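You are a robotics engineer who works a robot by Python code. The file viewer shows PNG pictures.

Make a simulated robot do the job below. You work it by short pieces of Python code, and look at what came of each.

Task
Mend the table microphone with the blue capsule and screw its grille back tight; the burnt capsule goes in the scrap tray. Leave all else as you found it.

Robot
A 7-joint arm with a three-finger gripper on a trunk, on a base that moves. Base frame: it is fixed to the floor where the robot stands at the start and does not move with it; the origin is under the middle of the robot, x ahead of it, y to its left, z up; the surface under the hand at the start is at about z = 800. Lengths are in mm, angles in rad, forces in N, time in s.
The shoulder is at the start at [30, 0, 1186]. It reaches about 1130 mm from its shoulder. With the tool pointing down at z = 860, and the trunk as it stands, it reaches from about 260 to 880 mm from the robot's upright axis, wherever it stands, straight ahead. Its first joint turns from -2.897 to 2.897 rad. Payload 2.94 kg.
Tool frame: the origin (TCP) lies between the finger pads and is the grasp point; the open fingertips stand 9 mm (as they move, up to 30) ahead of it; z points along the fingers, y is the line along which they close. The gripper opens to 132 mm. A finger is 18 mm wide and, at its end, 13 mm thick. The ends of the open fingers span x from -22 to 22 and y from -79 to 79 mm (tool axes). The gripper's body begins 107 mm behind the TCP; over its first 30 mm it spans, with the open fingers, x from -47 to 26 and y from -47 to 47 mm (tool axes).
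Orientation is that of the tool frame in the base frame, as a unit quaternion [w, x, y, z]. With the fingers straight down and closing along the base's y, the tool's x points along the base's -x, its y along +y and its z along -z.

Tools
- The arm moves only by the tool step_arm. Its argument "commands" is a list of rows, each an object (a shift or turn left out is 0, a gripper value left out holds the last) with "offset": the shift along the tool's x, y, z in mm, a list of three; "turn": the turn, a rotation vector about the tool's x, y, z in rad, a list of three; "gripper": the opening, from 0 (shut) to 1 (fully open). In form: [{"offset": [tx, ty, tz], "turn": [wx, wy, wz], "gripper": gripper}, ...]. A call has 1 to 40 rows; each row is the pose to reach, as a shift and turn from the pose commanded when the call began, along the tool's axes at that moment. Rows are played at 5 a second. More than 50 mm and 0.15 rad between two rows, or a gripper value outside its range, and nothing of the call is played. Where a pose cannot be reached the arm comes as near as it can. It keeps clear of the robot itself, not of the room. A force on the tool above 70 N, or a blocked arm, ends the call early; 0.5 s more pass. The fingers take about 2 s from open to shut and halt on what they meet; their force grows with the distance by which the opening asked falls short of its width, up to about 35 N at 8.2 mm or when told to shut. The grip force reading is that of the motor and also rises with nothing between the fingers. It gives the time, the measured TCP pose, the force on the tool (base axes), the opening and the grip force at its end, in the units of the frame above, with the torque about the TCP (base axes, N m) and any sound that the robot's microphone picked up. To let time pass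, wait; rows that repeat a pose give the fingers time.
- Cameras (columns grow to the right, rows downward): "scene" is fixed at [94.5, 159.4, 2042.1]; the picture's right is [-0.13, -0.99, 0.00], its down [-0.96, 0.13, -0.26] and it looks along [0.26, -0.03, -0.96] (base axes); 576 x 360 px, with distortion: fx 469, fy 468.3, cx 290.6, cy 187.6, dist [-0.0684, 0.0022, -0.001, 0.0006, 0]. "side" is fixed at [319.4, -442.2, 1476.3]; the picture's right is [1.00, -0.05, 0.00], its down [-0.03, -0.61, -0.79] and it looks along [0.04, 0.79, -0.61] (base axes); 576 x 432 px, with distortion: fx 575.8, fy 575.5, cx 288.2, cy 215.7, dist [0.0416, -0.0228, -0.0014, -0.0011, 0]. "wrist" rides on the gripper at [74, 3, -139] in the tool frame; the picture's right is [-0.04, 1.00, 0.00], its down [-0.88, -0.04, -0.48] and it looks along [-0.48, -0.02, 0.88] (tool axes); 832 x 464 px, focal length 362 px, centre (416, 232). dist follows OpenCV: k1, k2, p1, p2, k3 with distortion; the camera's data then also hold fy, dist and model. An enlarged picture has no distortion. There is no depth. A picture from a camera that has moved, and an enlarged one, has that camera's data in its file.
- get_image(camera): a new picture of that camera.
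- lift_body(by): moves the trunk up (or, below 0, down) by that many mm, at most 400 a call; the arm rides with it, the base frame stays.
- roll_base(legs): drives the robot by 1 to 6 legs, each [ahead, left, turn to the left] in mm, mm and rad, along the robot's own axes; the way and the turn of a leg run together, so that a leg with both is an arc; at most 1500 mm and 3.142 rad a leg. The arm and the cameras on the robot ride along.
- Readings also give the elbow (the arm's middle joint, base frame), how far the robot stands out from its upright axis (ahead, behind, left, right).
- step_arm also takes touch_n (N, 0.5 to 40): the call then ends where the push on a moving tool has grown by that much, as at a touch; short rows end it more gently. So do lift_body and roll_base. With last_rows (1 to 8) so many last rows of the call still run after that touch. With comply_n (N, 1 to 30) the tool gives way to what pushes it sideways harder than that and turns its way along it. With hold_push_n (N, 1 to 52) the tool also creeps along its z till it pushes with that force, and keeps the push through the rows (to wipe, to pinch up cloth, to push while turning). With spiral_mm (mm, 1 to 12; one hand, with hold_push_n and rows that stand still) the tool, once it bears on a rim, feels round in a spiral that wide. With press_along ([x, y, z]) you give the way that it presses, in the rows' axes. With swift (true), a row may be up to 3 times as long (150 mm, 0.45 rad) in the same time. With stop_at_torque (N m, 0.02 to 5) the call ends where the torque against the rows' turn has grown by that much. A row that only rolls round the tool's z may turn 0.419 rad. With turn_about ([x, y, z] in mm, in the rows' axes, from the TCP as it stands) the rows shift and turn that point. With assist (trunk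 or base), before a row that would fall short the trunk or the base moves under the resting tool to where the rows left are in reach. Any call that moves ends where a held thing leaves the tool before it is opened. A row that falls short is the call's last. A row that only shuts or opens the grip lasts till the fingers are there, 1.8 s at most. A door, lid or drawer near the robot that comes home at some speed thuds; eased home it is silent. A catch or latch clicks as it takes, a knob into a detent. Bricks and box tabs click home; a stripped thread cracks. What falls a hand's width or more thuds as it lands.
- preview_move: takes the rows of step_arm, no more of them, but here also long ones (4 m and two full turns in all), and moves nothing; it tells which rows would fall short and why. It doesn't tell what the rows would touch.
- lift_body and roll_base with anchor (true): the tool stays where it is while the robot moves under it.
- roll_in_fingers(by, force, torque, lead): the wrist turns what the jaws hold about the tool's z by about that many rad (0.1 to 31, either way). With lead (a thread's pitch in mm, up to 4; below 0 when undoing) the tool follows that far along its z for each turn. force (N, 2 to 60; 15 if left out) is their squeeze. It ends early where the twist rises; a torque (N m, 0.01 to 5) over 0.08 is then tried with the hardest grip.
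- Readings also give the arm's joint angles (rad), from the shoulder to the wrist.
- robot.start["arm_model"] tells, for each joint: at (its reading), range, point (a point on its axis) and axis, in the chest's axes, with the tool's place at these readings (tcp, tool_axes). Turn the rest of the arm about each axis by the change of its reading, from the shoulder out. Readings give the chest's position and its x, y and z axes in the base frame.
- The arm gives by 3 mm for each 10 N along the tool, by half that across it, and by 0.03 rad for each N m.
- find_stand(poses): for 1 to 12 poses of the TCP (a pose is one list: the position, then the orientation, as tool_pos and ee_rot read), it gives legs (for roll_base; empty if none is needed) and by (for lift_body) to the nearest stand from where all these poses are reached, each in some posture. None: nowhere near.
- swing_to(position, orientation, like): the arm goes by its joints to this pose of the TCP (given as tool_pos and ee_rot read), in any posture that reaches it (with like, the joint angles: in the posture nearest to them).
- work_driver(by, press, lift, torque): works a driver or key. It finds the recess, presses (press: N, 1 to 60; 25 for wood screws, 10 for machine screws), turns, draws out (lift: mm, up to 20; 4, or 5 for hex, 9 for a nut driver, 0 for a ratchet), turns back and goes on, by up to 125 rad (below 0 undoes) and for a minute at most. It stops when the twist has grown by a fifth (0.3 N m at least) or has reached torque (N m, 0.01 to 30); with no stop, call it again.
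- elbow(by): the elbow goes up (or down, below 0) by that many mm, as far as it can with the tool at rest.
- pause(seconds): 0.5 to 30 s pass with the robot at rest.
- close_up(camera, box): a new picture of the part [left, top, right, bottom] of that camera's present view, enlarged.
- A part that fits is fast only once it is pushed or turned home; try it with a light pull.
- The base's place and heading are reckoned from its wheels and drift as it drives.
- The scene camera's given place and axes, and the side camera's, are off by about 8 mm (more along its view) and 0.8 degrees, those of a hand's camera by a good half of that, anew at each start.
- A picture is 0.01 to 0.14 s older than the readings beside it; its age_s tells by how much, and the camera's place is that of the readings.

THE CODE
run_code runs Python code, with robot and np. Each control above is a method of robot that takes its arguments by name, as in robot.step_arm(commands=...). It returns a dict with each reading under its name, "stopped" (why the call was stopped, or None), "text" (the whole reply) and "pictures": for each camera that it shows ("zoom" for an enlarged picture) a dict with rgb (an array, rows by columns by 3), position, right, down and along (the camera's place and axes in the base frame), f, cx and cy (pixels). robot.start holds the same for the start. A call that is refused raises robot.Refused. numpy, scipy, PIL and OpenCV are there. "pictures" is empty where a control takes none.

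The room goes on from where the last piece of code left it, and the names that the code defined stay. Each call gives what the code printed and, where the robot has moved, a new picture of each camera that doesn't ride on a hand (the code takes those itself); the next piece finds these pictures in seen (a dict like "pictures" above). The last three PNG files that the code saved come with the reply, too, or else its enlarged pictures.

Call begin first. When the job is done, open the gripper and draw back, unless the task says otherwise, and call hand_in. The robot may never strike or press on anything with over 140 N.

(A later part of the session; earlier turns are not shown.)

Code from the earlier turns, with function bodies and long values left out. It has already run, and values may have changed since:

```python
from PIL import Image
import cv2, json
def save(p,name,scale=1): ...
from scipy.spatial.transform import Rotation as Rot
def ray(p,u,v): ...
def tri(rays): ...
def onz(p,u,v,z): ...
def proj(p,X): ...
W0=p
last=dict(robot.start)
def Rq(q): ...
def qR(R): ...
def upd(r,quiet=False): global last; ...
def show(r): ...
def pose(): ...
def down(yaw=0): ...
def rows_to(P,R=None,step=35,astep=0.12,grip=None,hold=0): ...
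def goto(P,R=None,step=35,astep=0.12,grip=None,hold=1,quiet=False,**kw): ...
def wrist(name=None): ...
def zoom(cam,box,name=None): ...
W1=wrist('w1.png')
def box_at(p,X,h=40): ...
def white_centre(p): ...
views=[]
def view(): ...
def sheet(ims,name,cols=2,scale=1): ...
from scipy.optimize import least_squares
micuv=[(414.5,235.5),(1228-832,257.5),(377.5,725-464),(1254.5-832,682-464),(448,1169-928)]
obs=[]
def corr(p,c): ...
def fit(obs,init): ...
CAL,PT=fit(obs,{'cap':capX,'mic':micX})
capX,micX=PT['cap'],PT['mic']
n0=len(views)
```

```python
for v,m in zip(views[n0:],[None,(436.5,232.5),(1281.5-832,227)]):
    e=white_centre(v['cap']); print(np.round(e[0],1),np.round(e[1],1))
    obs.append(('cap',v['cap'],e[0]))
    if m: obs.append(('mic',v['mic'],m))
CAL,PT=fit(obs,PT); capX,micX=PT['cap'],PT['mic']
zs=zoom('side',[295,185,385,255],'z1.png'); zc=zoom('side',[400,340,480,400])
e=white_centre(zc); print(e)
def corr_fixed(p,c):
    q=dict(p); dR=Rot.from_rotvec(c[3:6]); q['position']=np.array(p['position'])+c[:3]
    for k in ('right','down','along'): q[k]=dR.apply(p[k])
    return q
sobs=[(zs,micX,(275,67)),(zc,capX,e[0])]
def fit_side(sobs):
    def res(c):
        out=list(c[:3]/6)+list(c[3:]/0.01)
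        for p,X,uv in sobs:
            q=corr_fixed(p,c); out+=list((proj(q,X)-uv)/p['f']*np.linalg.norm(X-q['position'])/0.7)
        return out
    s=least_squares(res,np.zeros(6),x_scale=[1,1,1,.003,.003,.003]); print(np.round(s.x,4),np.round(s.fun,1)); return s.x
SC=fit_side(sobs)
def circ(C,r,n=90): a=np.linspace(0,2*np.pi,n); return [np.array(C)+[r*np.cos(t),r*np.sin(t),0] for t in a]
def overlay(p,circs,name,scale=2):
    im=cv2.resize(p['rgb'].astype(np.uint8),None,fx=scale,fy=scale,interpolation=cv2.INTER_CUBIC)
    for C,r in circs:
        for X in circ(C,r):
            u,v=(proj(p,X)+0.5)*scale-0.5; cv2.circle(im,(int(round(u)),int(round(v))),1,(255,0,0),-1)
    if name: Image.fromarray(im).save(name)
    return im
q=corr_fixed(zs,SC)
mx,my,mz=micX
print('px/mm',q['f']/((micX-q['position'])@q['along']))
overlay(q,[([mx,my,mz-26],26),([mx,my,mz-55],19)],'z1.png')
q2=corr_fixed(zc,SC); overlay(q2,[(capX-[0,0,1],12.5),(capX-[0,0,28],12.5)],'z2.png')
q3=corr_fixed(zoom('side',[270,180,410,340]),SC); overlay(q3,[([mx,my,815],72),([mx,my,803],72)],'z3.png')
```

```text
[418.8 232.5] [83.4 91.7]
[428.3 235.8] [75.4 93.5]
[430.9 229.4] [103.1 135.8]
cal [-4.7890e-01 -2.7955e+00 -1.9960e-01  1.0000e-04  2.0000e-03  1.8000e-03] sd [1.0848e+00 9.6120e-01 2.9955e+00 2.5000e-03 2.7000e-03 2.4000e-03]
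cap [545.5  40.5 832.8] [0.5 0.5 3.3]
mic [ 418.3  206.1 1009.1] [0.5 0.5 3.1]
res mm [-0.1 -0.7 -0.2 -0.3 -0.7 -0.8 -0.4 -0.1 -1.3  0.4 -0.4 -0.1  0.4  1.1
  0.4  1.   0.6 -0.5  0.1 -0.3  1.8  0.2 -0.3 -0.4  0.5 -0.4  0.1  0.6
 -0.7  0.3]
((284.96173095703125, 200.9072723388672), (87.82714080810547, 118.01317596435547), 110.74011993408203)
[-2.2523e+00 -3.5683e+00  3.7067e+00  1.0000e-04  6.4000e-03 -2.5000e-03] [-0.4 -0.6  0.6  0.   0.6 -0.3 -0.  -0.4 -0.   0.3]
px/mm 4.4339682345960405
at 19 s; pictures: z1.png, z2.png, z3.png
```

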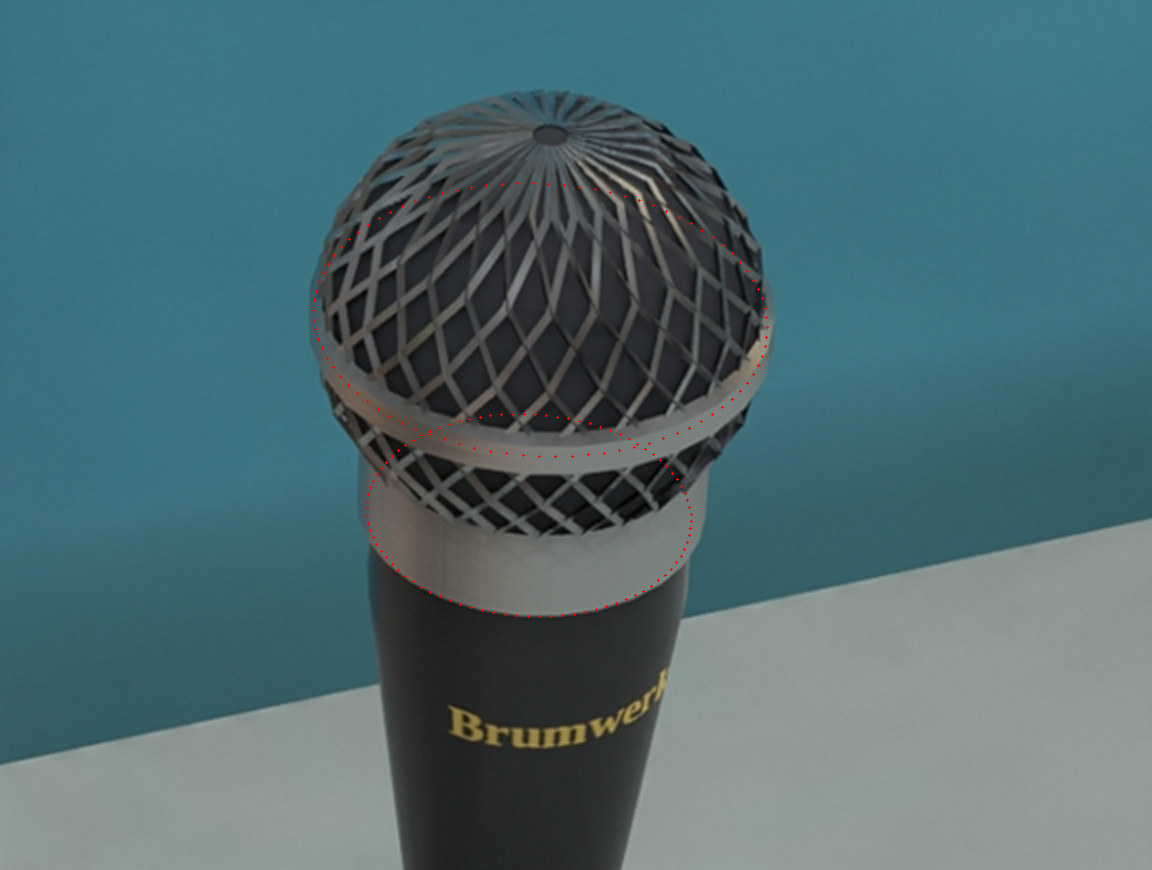

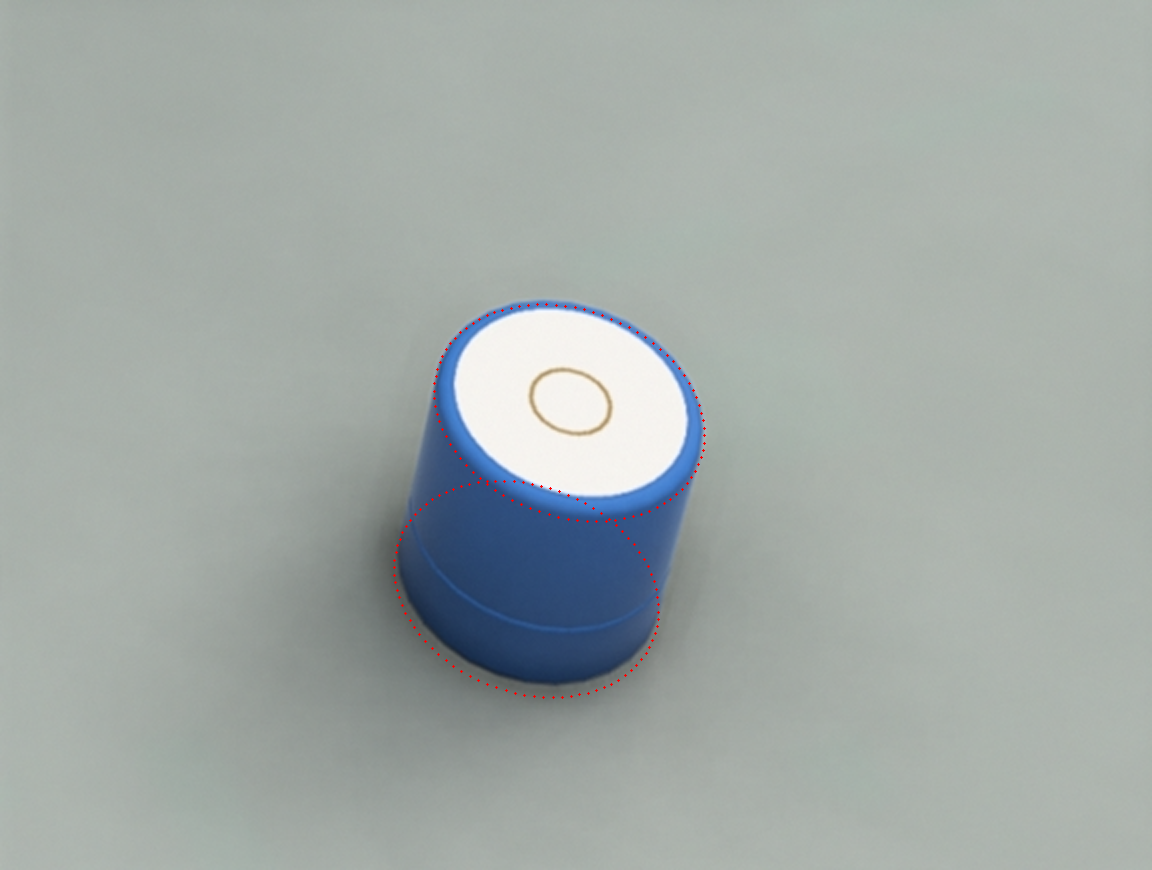

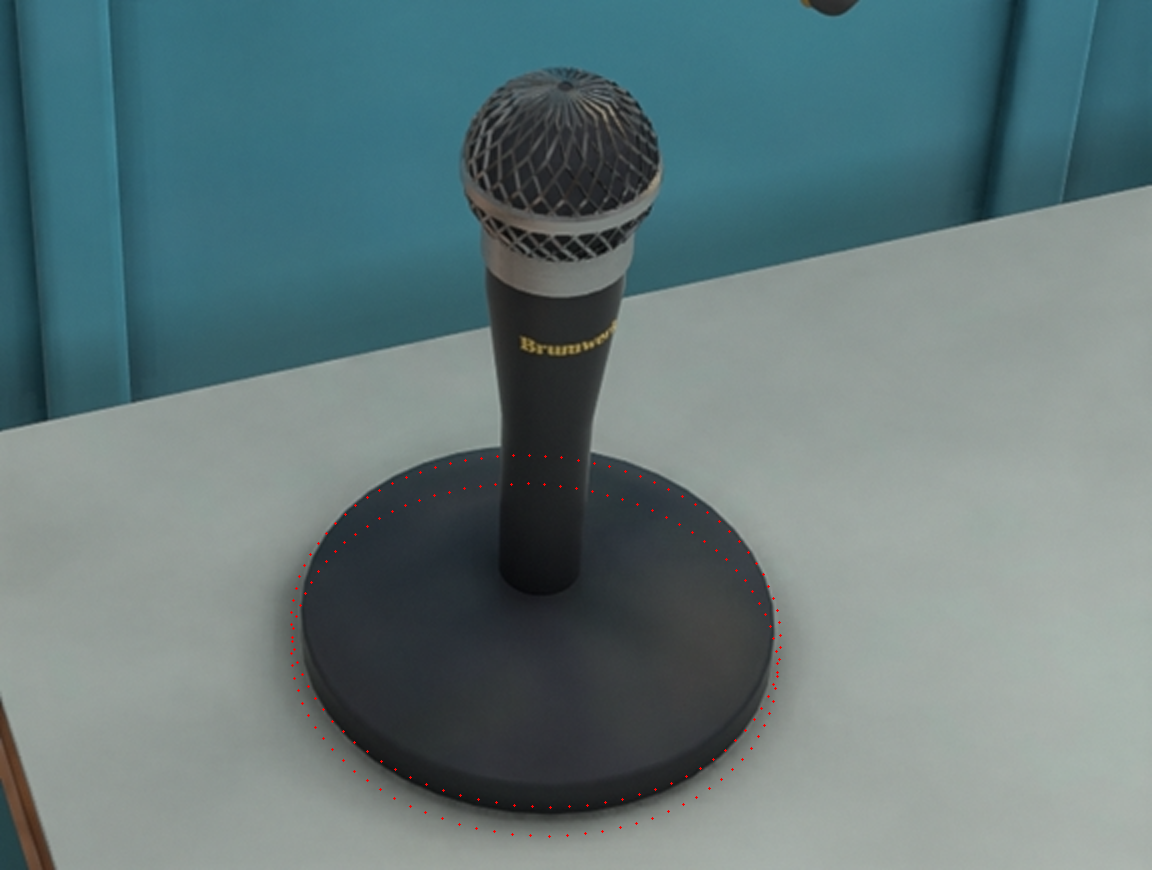

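```python
goto([418,206,1075],down(np.pi/2),hold=2)
ims=[];wi=[]
def grip(g,n=1,quiet=False,**kw):
    return upd(robot.step_arm(commands=[{'gripper':g}]*n,**kw),quiet)
for g in (0.42,0.19):
    grip(g,3)
    z=corr_fixed(zoom('side',[270,60,420,200]),SC); tp=pose()[0]
    im=cv2.resize(z['rgb'],None,fx=1.5,fy=1.5,interpolation=cv2.INTER_CUBIC)
    for dz in (-30,-20,-10,0,10,20,30):
        a=proj(z,tp+[-50,-9,dz])*1.5;b=proj(z,tp+[50,-9,dz])*1.5
        cv2.line(im,tuple(int(k) for k in a),tuple(int(k) for k in b),(255,0,0) if dz==0 else (255,255,0),1)
    a=proj(z,tp+[0,-9,50])*1.5;b=proj(z,tp+[0,-9,-50])*1.5
    cv2.line(im,tuple(int(k) for k in a),tuple(int(k) for k in b),(255,0,0),1)
    ims.append(im); wi.append(wrist()['rgb'])
sheet(ims,'a.png'); sheet(wi,'b.png')
```

```text
t 20.2 pos [416.4, 205.9, 1075.0] z [-0.     0.006 -1.   ] yaw 1.576 F [0.4, -0.5, 0.3] T [0.01, -0.02, 0.01] op 132.1 gf 0.0 j7 -1.1 stop: None
    mean force: [-0.25, -0.2, -0.28] | joints allow a turn about the tool's z of: [4.014, -1.92]
t 22.2 pos [416.5, 205.8, 1075.0] z [-0.     0.003 -1.   ] yaw 1.576 F [-0.2, 0.0, 0.8] T [0.03, -0.03, 0.01] op 55.2 gf 0.0 j7 -1.093 stop: None
    mean force: [-0.06, 0.2, -0.15] | joints allow a turn about the tool's z of: [4.014, -1.92]
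t 23.8 pos [416.7, 205.6, 1074.3] z [-0.003  0.003 -1.   ] yaw 1.576 F [1.0, -0.1, 0.1] T [0.03, 0.02, -0.02] op 25.1 gf 0.0 j7 -1.091 stop: None
    mean force: [0.1, -0.04, 0.07] | joints allow a turn about the tool's z of: [4.014, -1.92]
at 24 s; pictures: scene, side, a.png, b.png
```

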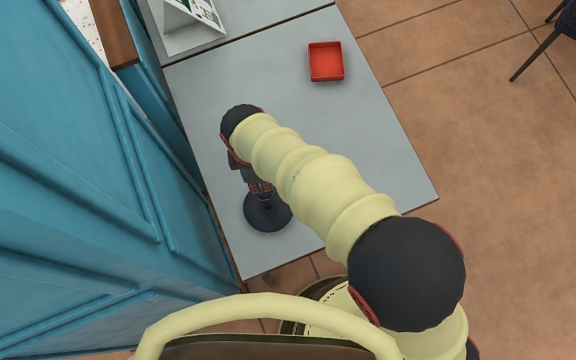

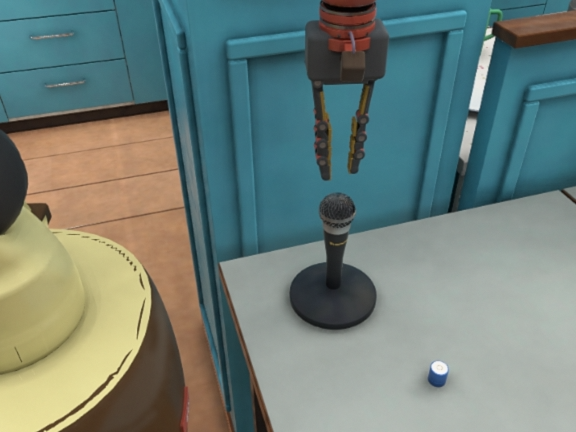

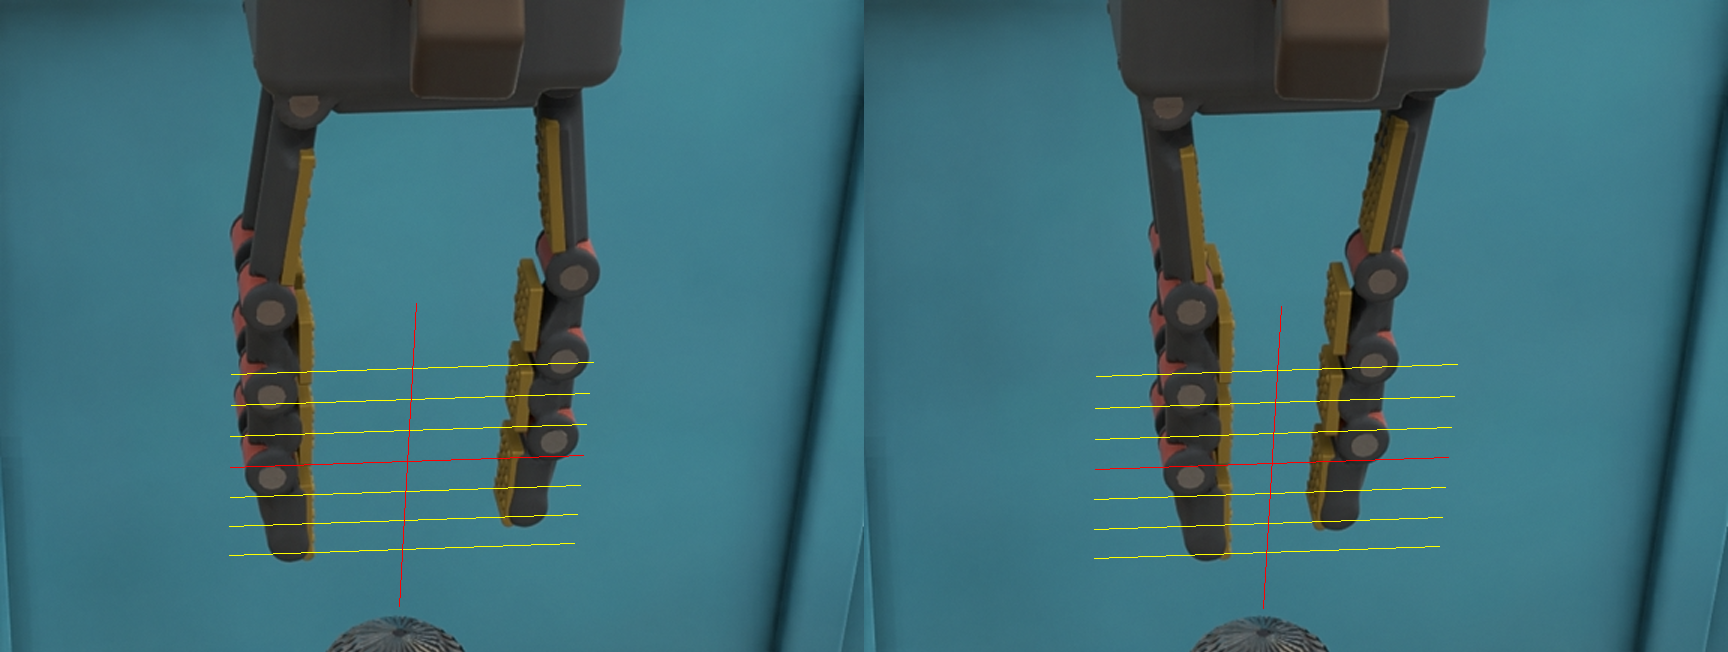

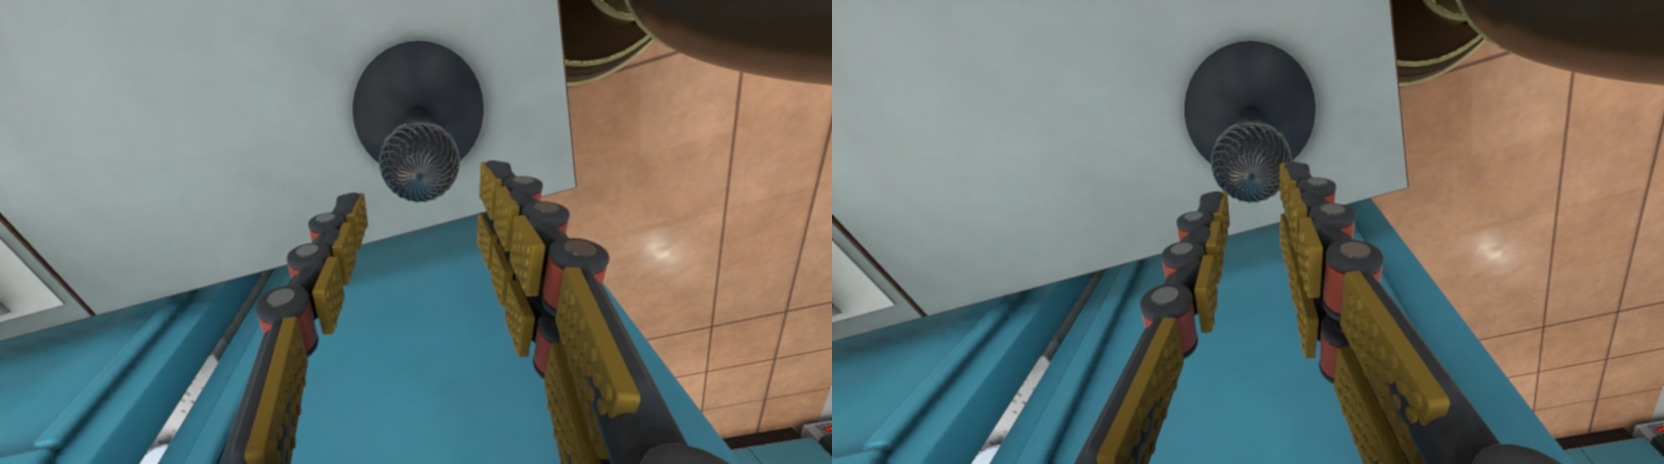

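```python
def settle(P,R,tol=0.6,n=4,**kw):
    for i in range(n):
        p,Rm=pose()
        if np.linalg.norm(p-np.array(P))<tol and (Rm.inv()*R).magnitude()<0.005: break
        goto(P,R,hold=2,quiet=True,**kw)
    show(last)
grip(0.6,2,quiet=True)
goto([mx,my,1045],down(0.3),hold=2)
goto([mx,my,994],down(0.3),step=12,hold=2,touch_n=6)
settle([mx,my,994],down(0.3))
w=wrist('a.png'); zoom('side',[280,150,400,270],'b.png')
```

```text
t 28.1 pos [419.2, 207.1, 1044.7] z [-0.004 -0.003 -1.   ] yaw 0.297 F [0.3, 0.0, 0.3] T [0.01, 0.0, 0.0] op 79.3 gf 0.0 j7 0.19 stop: None
    mean force: [0.01, -0.43, 0.22] | joints allow a turn about the tool's z of: [2.793, -3.142]
t 30.7 pos [418.3, 205.6, 994.2] z [ 0.005  0.005 -1.   ] yaw 0.297 F [0.0, 0.7, -0.1] T [0.0, -0.03, 0.01] op 79.3 gf 0.0 j7 0.185 stop: None
    mean force: [-0.28, -0.02, -0.27] | joints allow a turn about the tool's z of: [2.793, -3.142]
t 33.9 pos [418.1, 204.3, 993.7] z [-0.006  0.001 -1.   ] yaw 0.299 F [-0.3, 0.5, -0.8] T [-0.03, -0.01, -0.02] op 79.3 gf 0.0 j7 0.175 stop: None
    mean force: [-0.06, -0.23, 0.5] | joints allow a turn about the tool's z of: [2.793, -3.142]
at 34 s; pictures: scene, side, a.png, b.png
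```

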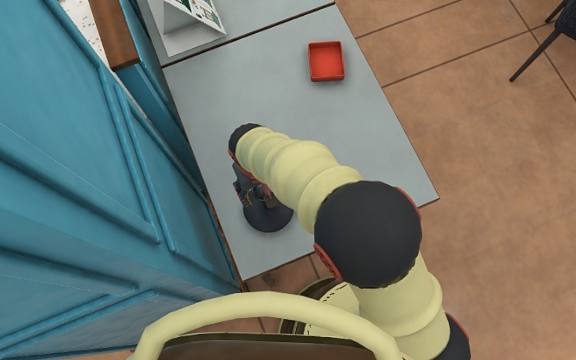

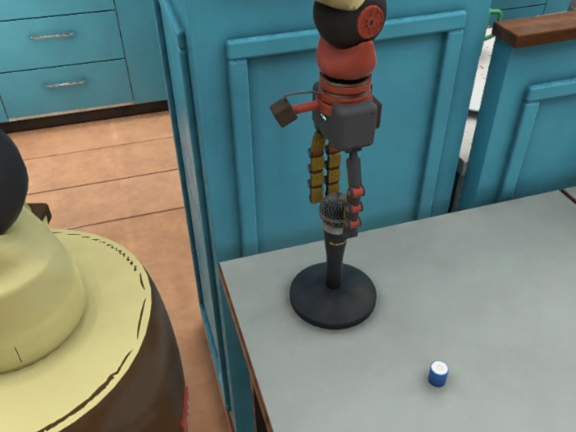

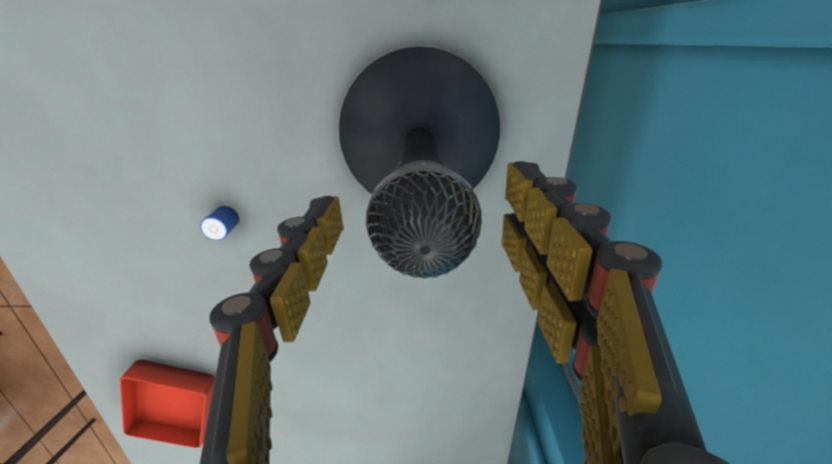

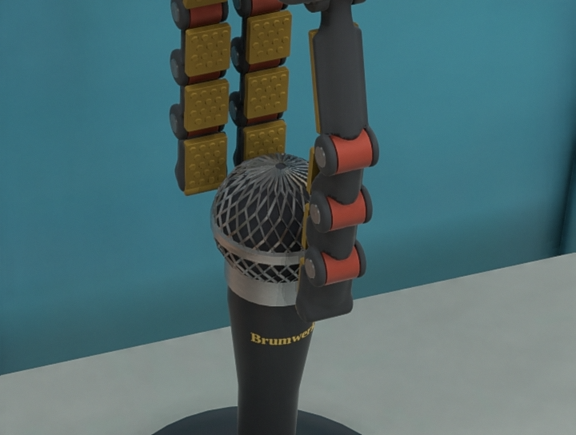

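```python
EST=[np.array([418.3,205.6,993.9]),down(0.299)]
def cpose(): return EST[0].copy(),EST[1]
def fuse(r,Ppred=None,Rpred=None,k=0.3):
    pm=np.array(r['tool_pos'],float); Rm=Rq(r['ee_rot'])
    if Ppred is None or r['stopped'] or np.linalg.norm(pm-Ppred)>6: EST[0],EST[1]=pm,Rm
    else:
        EST[0]=Ppred+k*(pm-Ppred); EST[1]=Rpred*Rot.from_rotvec(k*(Rpred.inv()*Rm).as_rotvec())
def rows_to(P,R=None,step=35,astep=0.12,grip=None,hold=0):
    p0,R0=cpose()
    if R is None: R=R0
    off=R0.inv().apply(np.array(P,float)-p0); rv=(R0.inv()*R).as_rotvec()
    n=int(max(1,np.ceil(np.linalg.norm(off)/step),np.ceil(np.linalg.norm(rv)/astep)))
    rows=[]
    for i in list(range(1,n+1))+[n]*hold:
        r={'offset':[float(a) for a in off*i/n],'turn':[float(a) for a in rv*i/n]}
        if grip is not None: r['gripper']=grip
        rows.append(r)
    return rows
def goto(P,R=None,step=35,astep=0.12,grip=None,hold=1,quiet=False,k=0.3,**kw):
    if R is None: R=EST[1]
    r=robot.step_arm(commands=rows_to(P,R,step,astep,grip,hold),**kw); fuse(r,np.array(P,float),R,k)
    return upd(r,quiet)
def grip(g,n=1,quiet=False,**kw):
    r=robot.step_arm(commands=[{'gripper':g}]*n,**kw)
    return upd(r,quiet)
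def intool(p,X): tp,R=p['tp']; return R.inv().apply(np.array(X)-tp)
zt=zoom('wrist',[350,160,500,290],'a.png')
print(proj(corr(zt,CAL),micX), zt['f'])
grip(0.45,2)
r=grip(0.375,4)
zt2=zoom('wrist',[350,160,500,290],'b.png'); zoom('side',[280,150,400,270],'c.png')
```

```text
[418.94455409 324.15784816] 1291.2
t 35.1 pos [418.0, 204.5, 994.0] z [-0.002 -0.002 -1.   ] yaw 0.299 F [0.0, 0.6, -1.4] T [0.0, 0.0, -0.02] op 59.1 gf 0.0 j7 0.187 stop: None
    mean force: [0.05, 0.0, 0.04] | joints allow a turn about the tool's z of: [2.793, -3.142]
t 36.5 pos [417.8, 204.2, 994.0] z [-0.002 -0.002 -1.   ] yaw 0.301 F [0.8, 1.9, 1.2] T [0.01, 0.0, 0.07] op 51.7 gf 6.5 j7 0.185 stop: None
    mean force: [-0.38, 0.94, 0.08] | joints allow a turn about the tool's z of: [2.793, -3.142]
at 37 s; pictures: scene, side, a.png, b.png, c.png
```

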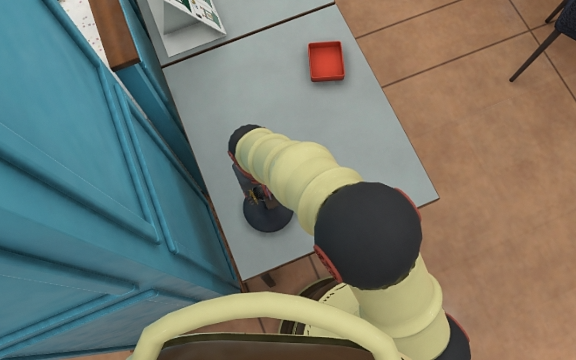

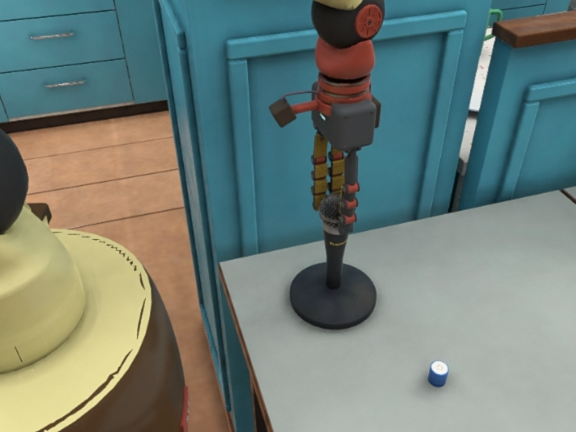

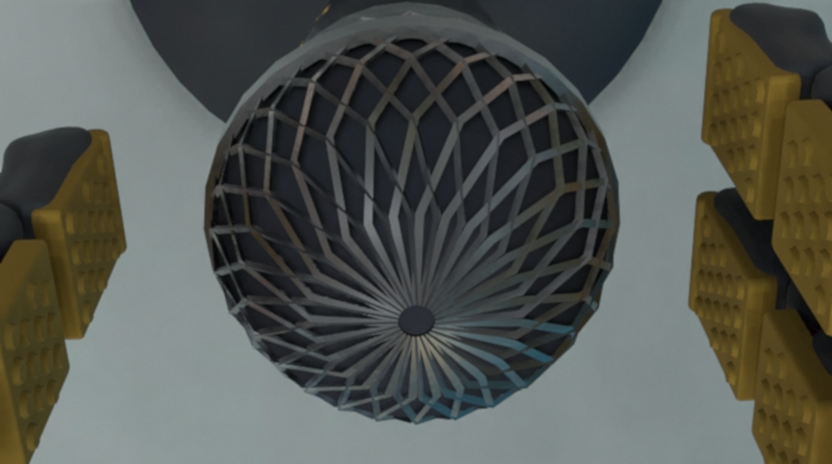

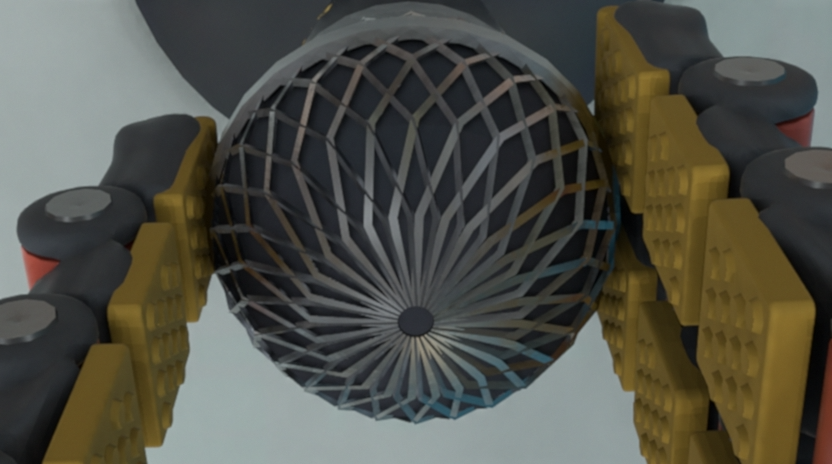

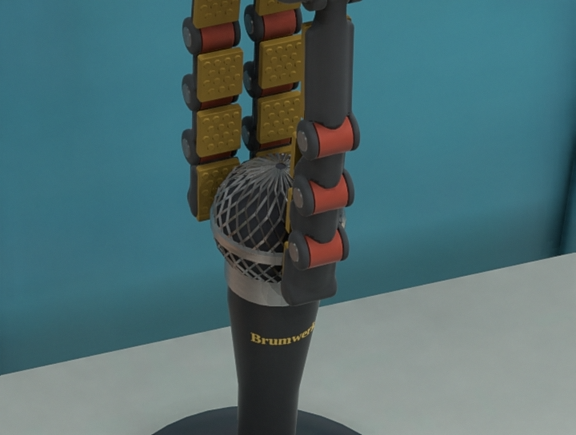

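```python
grip(0.345,3)
P0,R0=cpose(); P0=np.array([418.0,204.6,994.0]); EST[0]=P0.copy()
ims=[zoom('side',[295,185,385,275])['rgb']]
for y in (0.40,0.5,0.65):
    goto(P0,down(y),astep=0.04,hold=2,stop_at_torque=0.7,k=0.1)
    ims.append(zoom('side',[295,185,385,275])['rgb'])
sheet(ims,'a.png')
```

```text
t 37.7 pos [417.9, 204.2, 994.1] z [-0.003  0.004 -1.   ] yaw 0.301 F [0.8, 0.7, -0.3] T [0.05, -0.02, -0.02] op 51.7 gf 18.4 j7 0.176 stop: None
    mean force: [0.26, 0.08, 0.12] | joints allow a turn about the tool's z of: [2.793, -3.142]
t 39.2 pos [419.6, 205.4, 994.1] z [ 0.002  0.002 -1.   ] yaw 0.397 F [6.3, 2.8, 0.3] T [0.03, -0.09, -0.18] op 51.1 gf 18.3 j7 0.086 stop: None
    mean force: [5.25, 2.32, -0.16] | joints allow a turn about the tool's z of: [2.793, -2.967]
t 40.3 pos [418.7, 206.9, 994.0] z [-0.005  0.005 -1.   ] yaw 0.493 F [2.4, 7.2, -0.6] T [0.15, 0.04, -0.17] op 50.9 gf 16.8 j7 -0.024 stop: None
    mean force: [1.79, 6.19, 0.12] | joints allow a turn about the tool's z of: [2.967, -2.967]
t 41.6 pos [414.3, 204.1, 993.3] z [-0.008  0.006 -1.   ] yaw 0.647 F [-6.7, 3.7, 0.3] T [0.03, 0.12, -0.07] op 50.9 gf 15.8 j7 -0.18 stop: None
    mean force: [-6.38, 2.98, 0.3] | joints allow a turn about the tool's z of: [3.142, -2.793]
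at 42 s; pictures: scene, side, a.png
```

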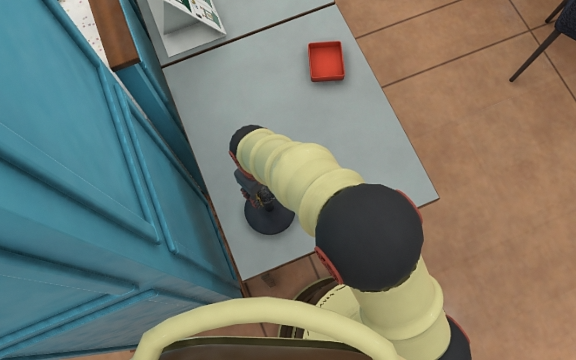

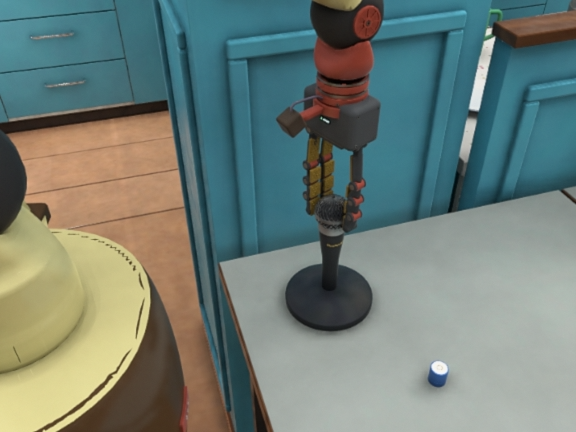

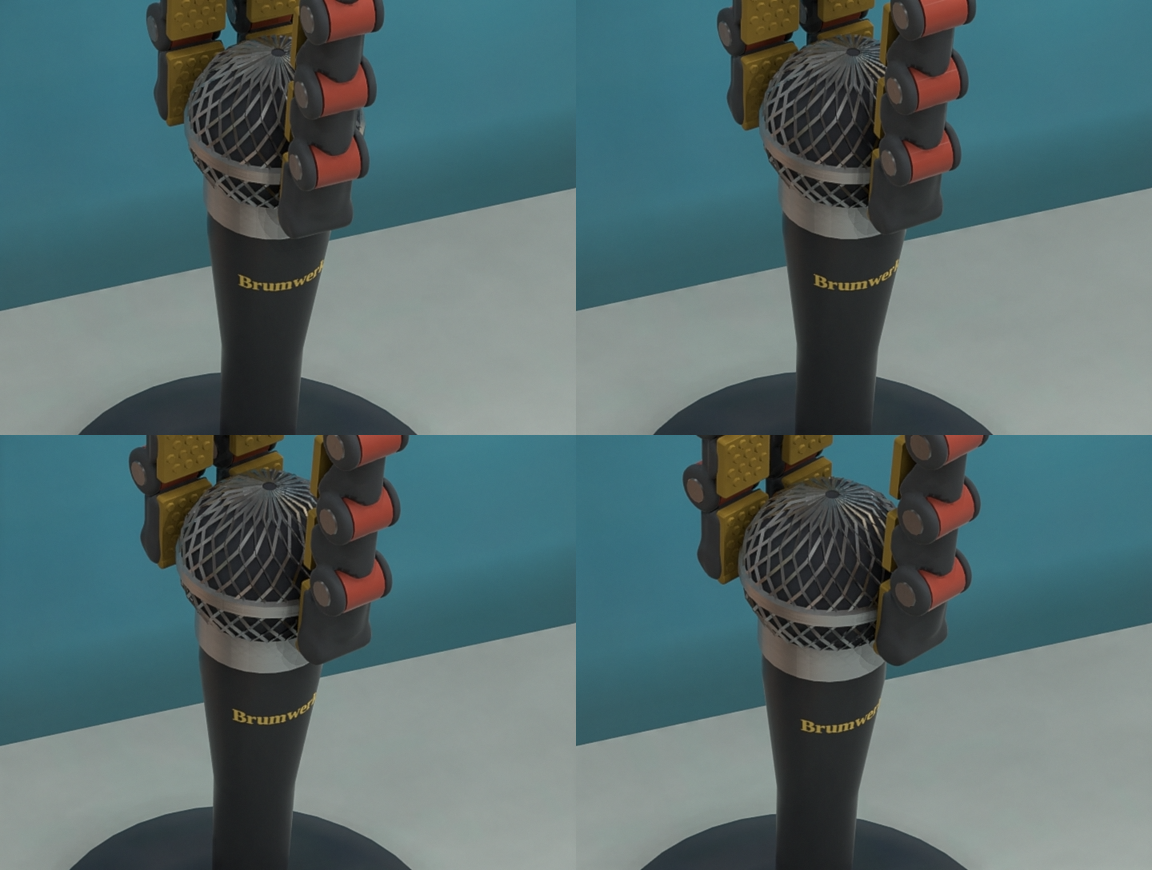

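```python
print(last['text']); print(EST[0])
r=robot.pause(seconds=1); print(r['text']); upd(r,True)
z=zoom('side',[270,180,410,340]); q3n=corr_fixed(z,SC)
sheet([q3['rgb'],z['rgb']],'a.png')
zoom('wrist',[350,160,500,290],'b.png')
```

```text
t: 41.6
tool_pos: [414.3, 204.1, 993.3]
ee_rot: [-0.003, -0.318, 0.948, 0.004]
contact_force: [-6.7, 3.7, 0.3]
mean force: [-6.38, 2.98, 0.3]
ft_torque: [0.03, 0.12, -0.07]
opening: 50.9
grasp_force: 15.8
joint angles: [-0.48, 0.016, 0.555, 1.953, 0.016, 0.62, -0.18]
elbow: [171.1, 74.1, 1574.1]
joints allow a turn about the tool's z of: [3.142, -2.793]
trunk travel left (down, up): [-250.0, 290.0]
robot x, y, heading: [-1.8, 1.0, 0.003]
stands out: [482.0, 270.0, 279.0, 270.0]
chest position: [2.5, 3.5, 1185.5]
chest axes: [[1.0, 0.0, -0.002], [0.0, 1.0, -0.0028], [0.002, 0.0028, 1.0]]
[417.63 204.55 993.93]
t: 42.6
tool_pos: [414.3, 204.0, 993.2]
ee_rot: [-0.003, -0.318, 0.948, 0.005]
contact_force: [-8.1, 2.9, 0.9]
mean force: [-6.85, 2.49, 0.41]
ft_torque: [0.05, 0.14, -0.08]
opening: 50.9
grasp_force: 15.9
joint angles: [-0.48, 0.016, 0.555, 1.953, 0.016, 0.621, -0.18]
elbow: [171.1, 74.1, 1574.1]
trunk travel left (down, up): [-250.0, 290.0]
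robot x, y, heading: [-1.7, 1.0, 0.003]
stands out: [481.0, 270.0, 278.0, 270.0]
chest position: [2.4, 3.4, 1185.5]
chest axes: [[1.0, 0.0, -0.0019], [0.0, 1.0, -0.0027], [0.0019, 0.0027, 1.0]]
at 43 s; pictures: scene, side, a.png, b.png
```

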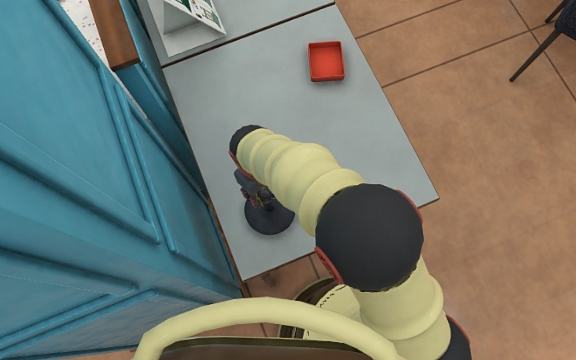

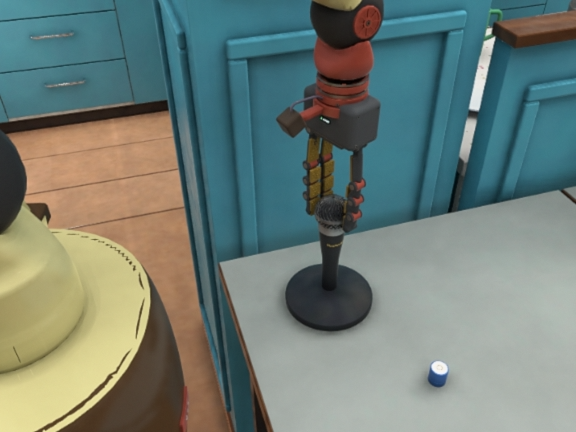

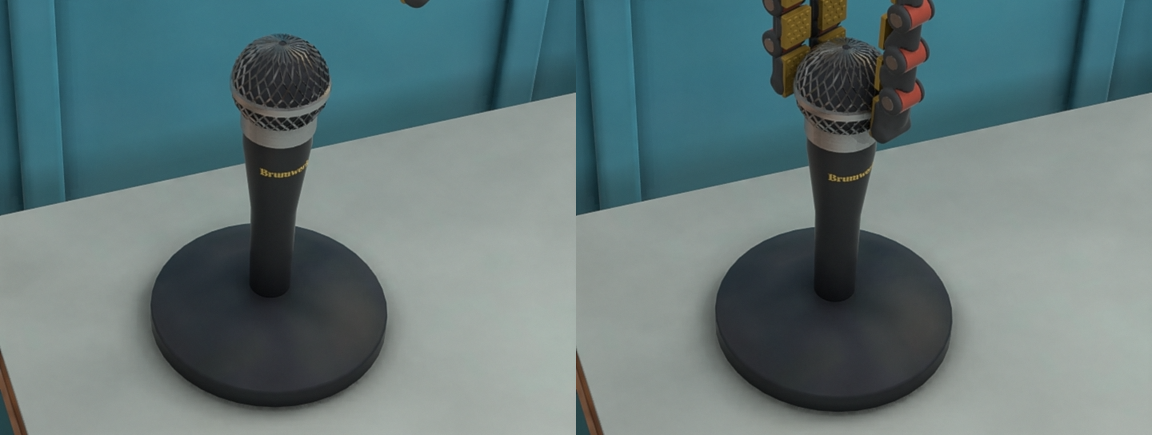

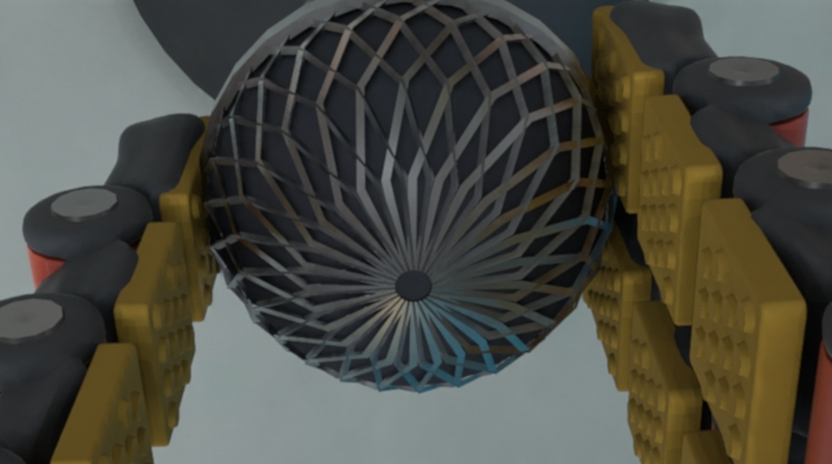

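```python
grip(0.39,2); grip(0.55,3)
EST[0]=np.array(last['tool_pos'],float); EST[1]=Rq(last['ee_rot'])
def dot(p,guess,rad=45):
    # centre of the plain dark disc on the grille's top
    g=cv2.GaussianBlur(p['rgb'].astype(np.float32),(0,0),1.0).mean(2)
    X=micX; rpx=2.0*p['f']/np.linalg.norm(np.array(X)-p['position'])
    k=int(rpx*0.8); ker=np.zeros((2*k+1,2*k+1),np.float32); cv2.circle(ker,(k,k),k,1,-1); ker/=ker.sum()
    K=int(rpx*2.0); ker2=np.zeros((2*K+1,2*K+1),np.float32); cv2.circle(ker2,(K,K),K,1,-1); cv2.circle(ker2,(K,K),int(rpx*1.15),0,-1); ker2/=ker2.sum()
    m=cv2.filter2D(g,-1,ker); sd=np.sqrt(np.maximum(cv2.filter2D(g*g,-1,ker)-m*m,0))
    sc=cv2.filter2D(g,-1,ker2)-m-2*sd
    u0,v0=int(guess[0]),int(guess[1]); sub=sc[max(v0-rad,0):v0+rad,max(u0-rad,0):u0+rad]
    j,i=np.unravel_index(sub.argmax(),sub.shape); return np.array([i+max(u0-rad,0),j+max(v0-rad,0)],float)
print(dot(zt,(416,321)),dot(zt2,(416,321)))
z=zoom('wrist',[350,160,500,290],'a.png'); uv=dot(z,(416,300),70); print(uv,onz(corr(z,CAL),*uv,micX[2]))
print('earlier',onz(corr(zt,CAL),416,321,micX[2]))
z=zoom('side',[295,185,385,275],'b.png')
```

```text
t 44.5 pos [414.3, 204.5, 993.1] z [-0.008  0.004 -1.   ] yaw 0.647 F [0.5, 0.0, 0.2] T [0.03, -0.02, 0.0] op 51.1 gf 0.0 j7 -0.171 stop: None
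    mean force: [0.24, -0.33, -0.54] | joints allow a turn about the tool's z of: [3.142, -2.793]
t 46.0 pos [412.6, 204.4, 993.7] z [-0.009  0.003 -1.   ] yaw 0.647 F [0.1, -0.6, -0.6] T [0.01, -0.01, 0.01] op 72.0 gf 0.1 j7 -0.169 stop: None
    mean force: [0.43, -0.26, -0.09] | joints allow a turn about the tool's z of: [3.142, -2.793]
[416. 320.] [416. 321.]
[402. 286.] [ 411.29517466  203.94575815 1009.11403281]
earlier [ 417.98269884  205.68271772 1009.11403281]
at 46 s; pictures: scene, side, a.png, b.png
```

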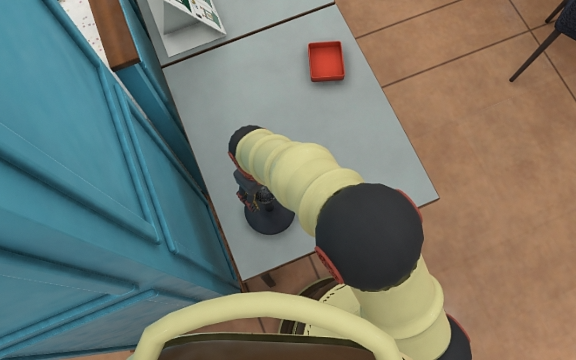

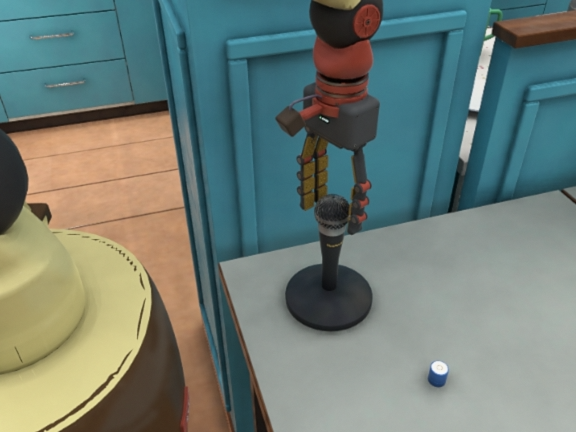

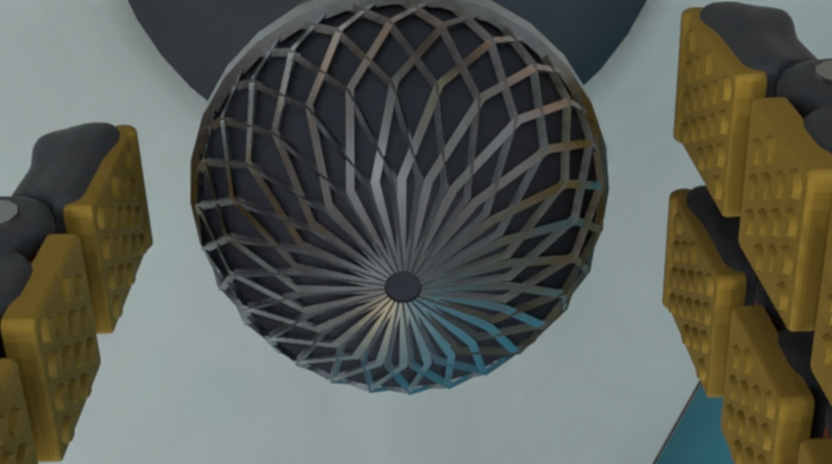

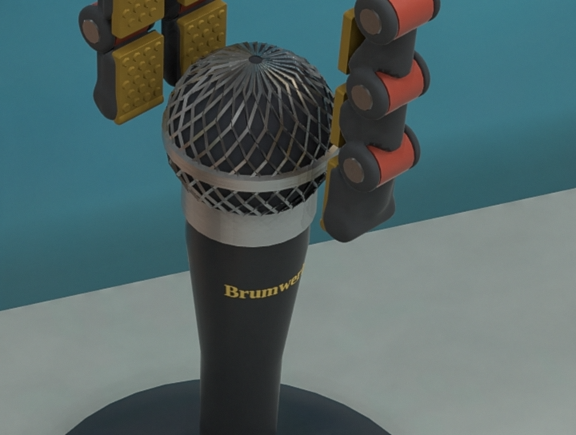

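```python
micX=np.array([411.3,203.9,1009.1]); mx,my,mz=micX
goto([mx,my,1050],down(0.3),hold=3,k=0.5)
def raw(rows,**kw):
    r=robot.step_arm(commands=rows,**kw); upd(r,True)
    R=Rq(r['ee_rot']).as_matrix()
    print(r['t'],r['tool_pos'],np.round(R[:2,2],3),'yaw %.3f'%np.arctan2(-R[1,0],-R[0,0]),r['joint angles'],r['chest position'],r['stopped'])
    return r
for i in range(4): raw([{'turn':[0,0,-0.04*k]} for k in (1,2,3,3,3)],stop_at_torque=0.7)
for i in range(4): raw([{'turn':[0,0,0.04*k]} for k in (1,2,3,3,3)])
for i in range(2): raw([{'turn':[0,0,0]} for k in (1,2,3,3,3)])
```

```text
t 47.2 pos [413.3, 204.6, 1050.3] z [ 0.    -0.002 -1.   ] yaw 0.303 F [-0.5, -0.7, -0.5] T [0.01, 0.01, -0.02] op 72.0 gf 0.1 j7 0.183 stop: None
    mean force: [-0.03, -0.06, -0.01] | joints allow a turn about the tool's z of: [2.793, -3.142]
48.3 [416.6, 203.7, 1049.2] [ 0.005 -0.003] yaw 0.421 [-0.487, -0.056, 0.492, 1.957, -0.007, 0.744, 0.072] [3.4, 3.5, 1184.1] None
49.5 [416.8, 203.7, 1049.7] [ 0.005 -0.003] yaw 0.543 [-0.485, -0.058, 0.492, 1.958, -0.003, 0.742, -0.054] [3.4, 3.5, 1184.1] None
50.6 [416.7, 203.9, 1049.0] [ 0.001 -0.004] yaw 0.660 [-0.487, -0.054, 0.492, 1.957, -0.005, 0.744, -0.169] [3.4, 3.5, 1184.1] None
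52.1 [415.9, 204.5, 1049.8] [ 0.003 -0.003] yaw 0.784 [-0.487, -0.059, 0.492, 1.96, -0.005, 0.742, -0.291] [3.3, 3.4, 1184.2] None
53.1 [416.0, 204.6, 1049.7] [0.003 0.003] yaw 0.666 [-0.483, -0.059, 0.494, 1.96, 0.003, 0.74, -0.185] [3.3, 3.4, 1184.2] None
54.2 [413.9, 204.4, 1050.7] [ 0.005 -0.003] yaw 0.547 [-0.489, -0.063, 0.494, 1.962, -0.007, 0.74, -0.054] [3.5, 3.5, 1184.1] None
55.4 [415.6, 203.1, 1049.1] [ 0.003 -0.003] yaw 0.427 [-0.485, -0.058, 0.494, 1.958, -0.003, 0.742, 0.059] [3.4, 3.6, 1184.2] None
56.7 [414.3, 202.8, 1049.9] [ 0.003 -0.004] yaw 0.305 [-0.485, -0.063, 0.496, 1.962, -0.005, 0.738, 0.185] [3.4, 3.3, 1184.2] None
57.8 [414.3, 202.9, 1049.9] [ 0.003 -0.004] yaw 0.305 [-0.487, -0.061, 0.496, 1.962, -0.007, 0.74, 0.185] [3.3, 3.4, 1184.1] None
58.9 [414.3, 202.9, 1049.9] [ 0.003 -0.004] yaw 0.305 [-0.487, -0.061, 0.496, 1.962, -0.007, 0.74, 0.185] [3.3, 3.4, 1184.1] None
at 59 s; pictures: scene, side
```

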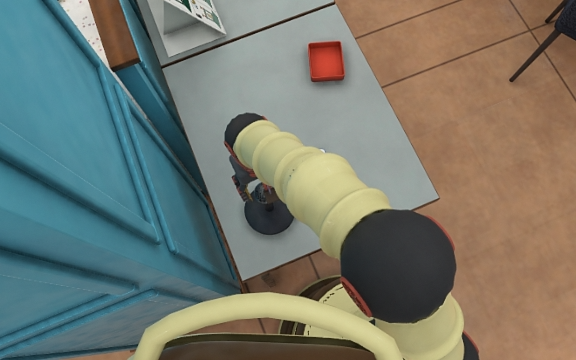

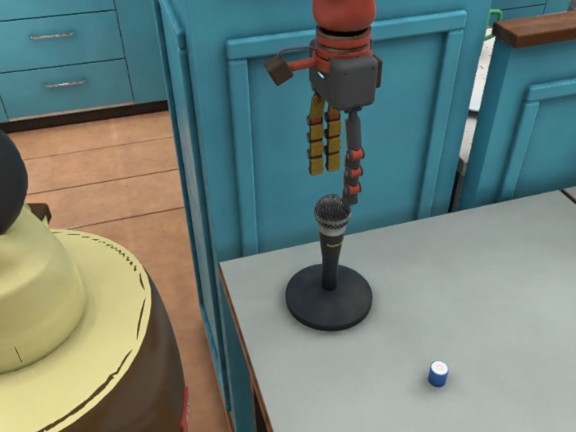

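```python
EST[0]=np.array([415.8,203.8,1049.9]); EST[1]=Rot.from_rotvec([-0.001,-0.002,0])*down(0.305)
_goto=goto
def goto(P,R=None,k=0.12,**kw): return _goto(P,R,k=k,**kw)
goto([mx,my,994],down(0.3),step=12,hold=3)
z=zoom('wrist',[350,160,500,290]); uv=dot(z,(416,315),70); X=onz(corr(z,CAL),*uv,micX[2]); print(uv,X,intool(z,X))
grip(0.42,2); grip(0.36,2); grip(0.0,4)
z=zoom('wrist',[350,160,500,290],'a.png'); uv=dot(z,(416,315),70); X=onz(corr(z,CAL),*uv,micX[2]); print(uv,X,intool(z,X))
```

```text
t 60.6 pos [411.0, 203.0, 993.0] z [ 0.003 -0.004 -1.   ] yaw 0.299 F [0.3, 0.7, 0.0] T [0.01, -0.03, -0.02] op 72.0 gf 0.1 j7 0.201 stop: None
    mean force: [-0.11, 0.31, -0.57] | joints allow a turn about the tool's z of: [2.793, -3.142]
[408. 314.] [ 411.86472924  203.74959331 1009.1       ] [ -1.0694397    0.39307978 -16.10035508]
t 61.8 pos [411.1, 203.2, 993.3] z [ 0.004  0.003 -1.   ] yaw 0.297 F [-0.1, -1.3, -0.5] T [-0.02, 0.01, 0.01] op 55.2 gf 0.0 j7 0.188 stop: None
    mean force: [0.06, -0.07, 0.05] | joints allow a turn about the tool's z of: [2.793, -3.142]
t 62.8 pos [412.0, 202.0, 992.7] z [ 0.004 -0.001 -1.   ] yaw 0.295 F [0.4, -3.6, 0.3] T [-0.06, -0.02, -0.02] op 51.6 gf 12.3 j7 0.195 stop: None
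    mean force: [0.8, -1.83, 0.33] | joints allow a turn about the tool's z of: [2.793, -3.142]
t 64.4 pos [412.1, 202.0, 992.7] z [ 0.002 -0.002 -1.   ] yaw 0.295 F [1.2, -4.9, -0.7] T [0.01, 0.03, -0.06] op 51.6 gf 33.1 j7 0.199 stop: None
    mean force: [0.78, -4.39, 0.1] | joints allow a turn about the tool's z of: [2.793, -3.142]
[414. 313.] [ 410.75799576  203.64501779 1009.1       ] [  0.77791551   1.9269414  -16.40575519]
at 64 s; pictures: scene, side, a.png
```

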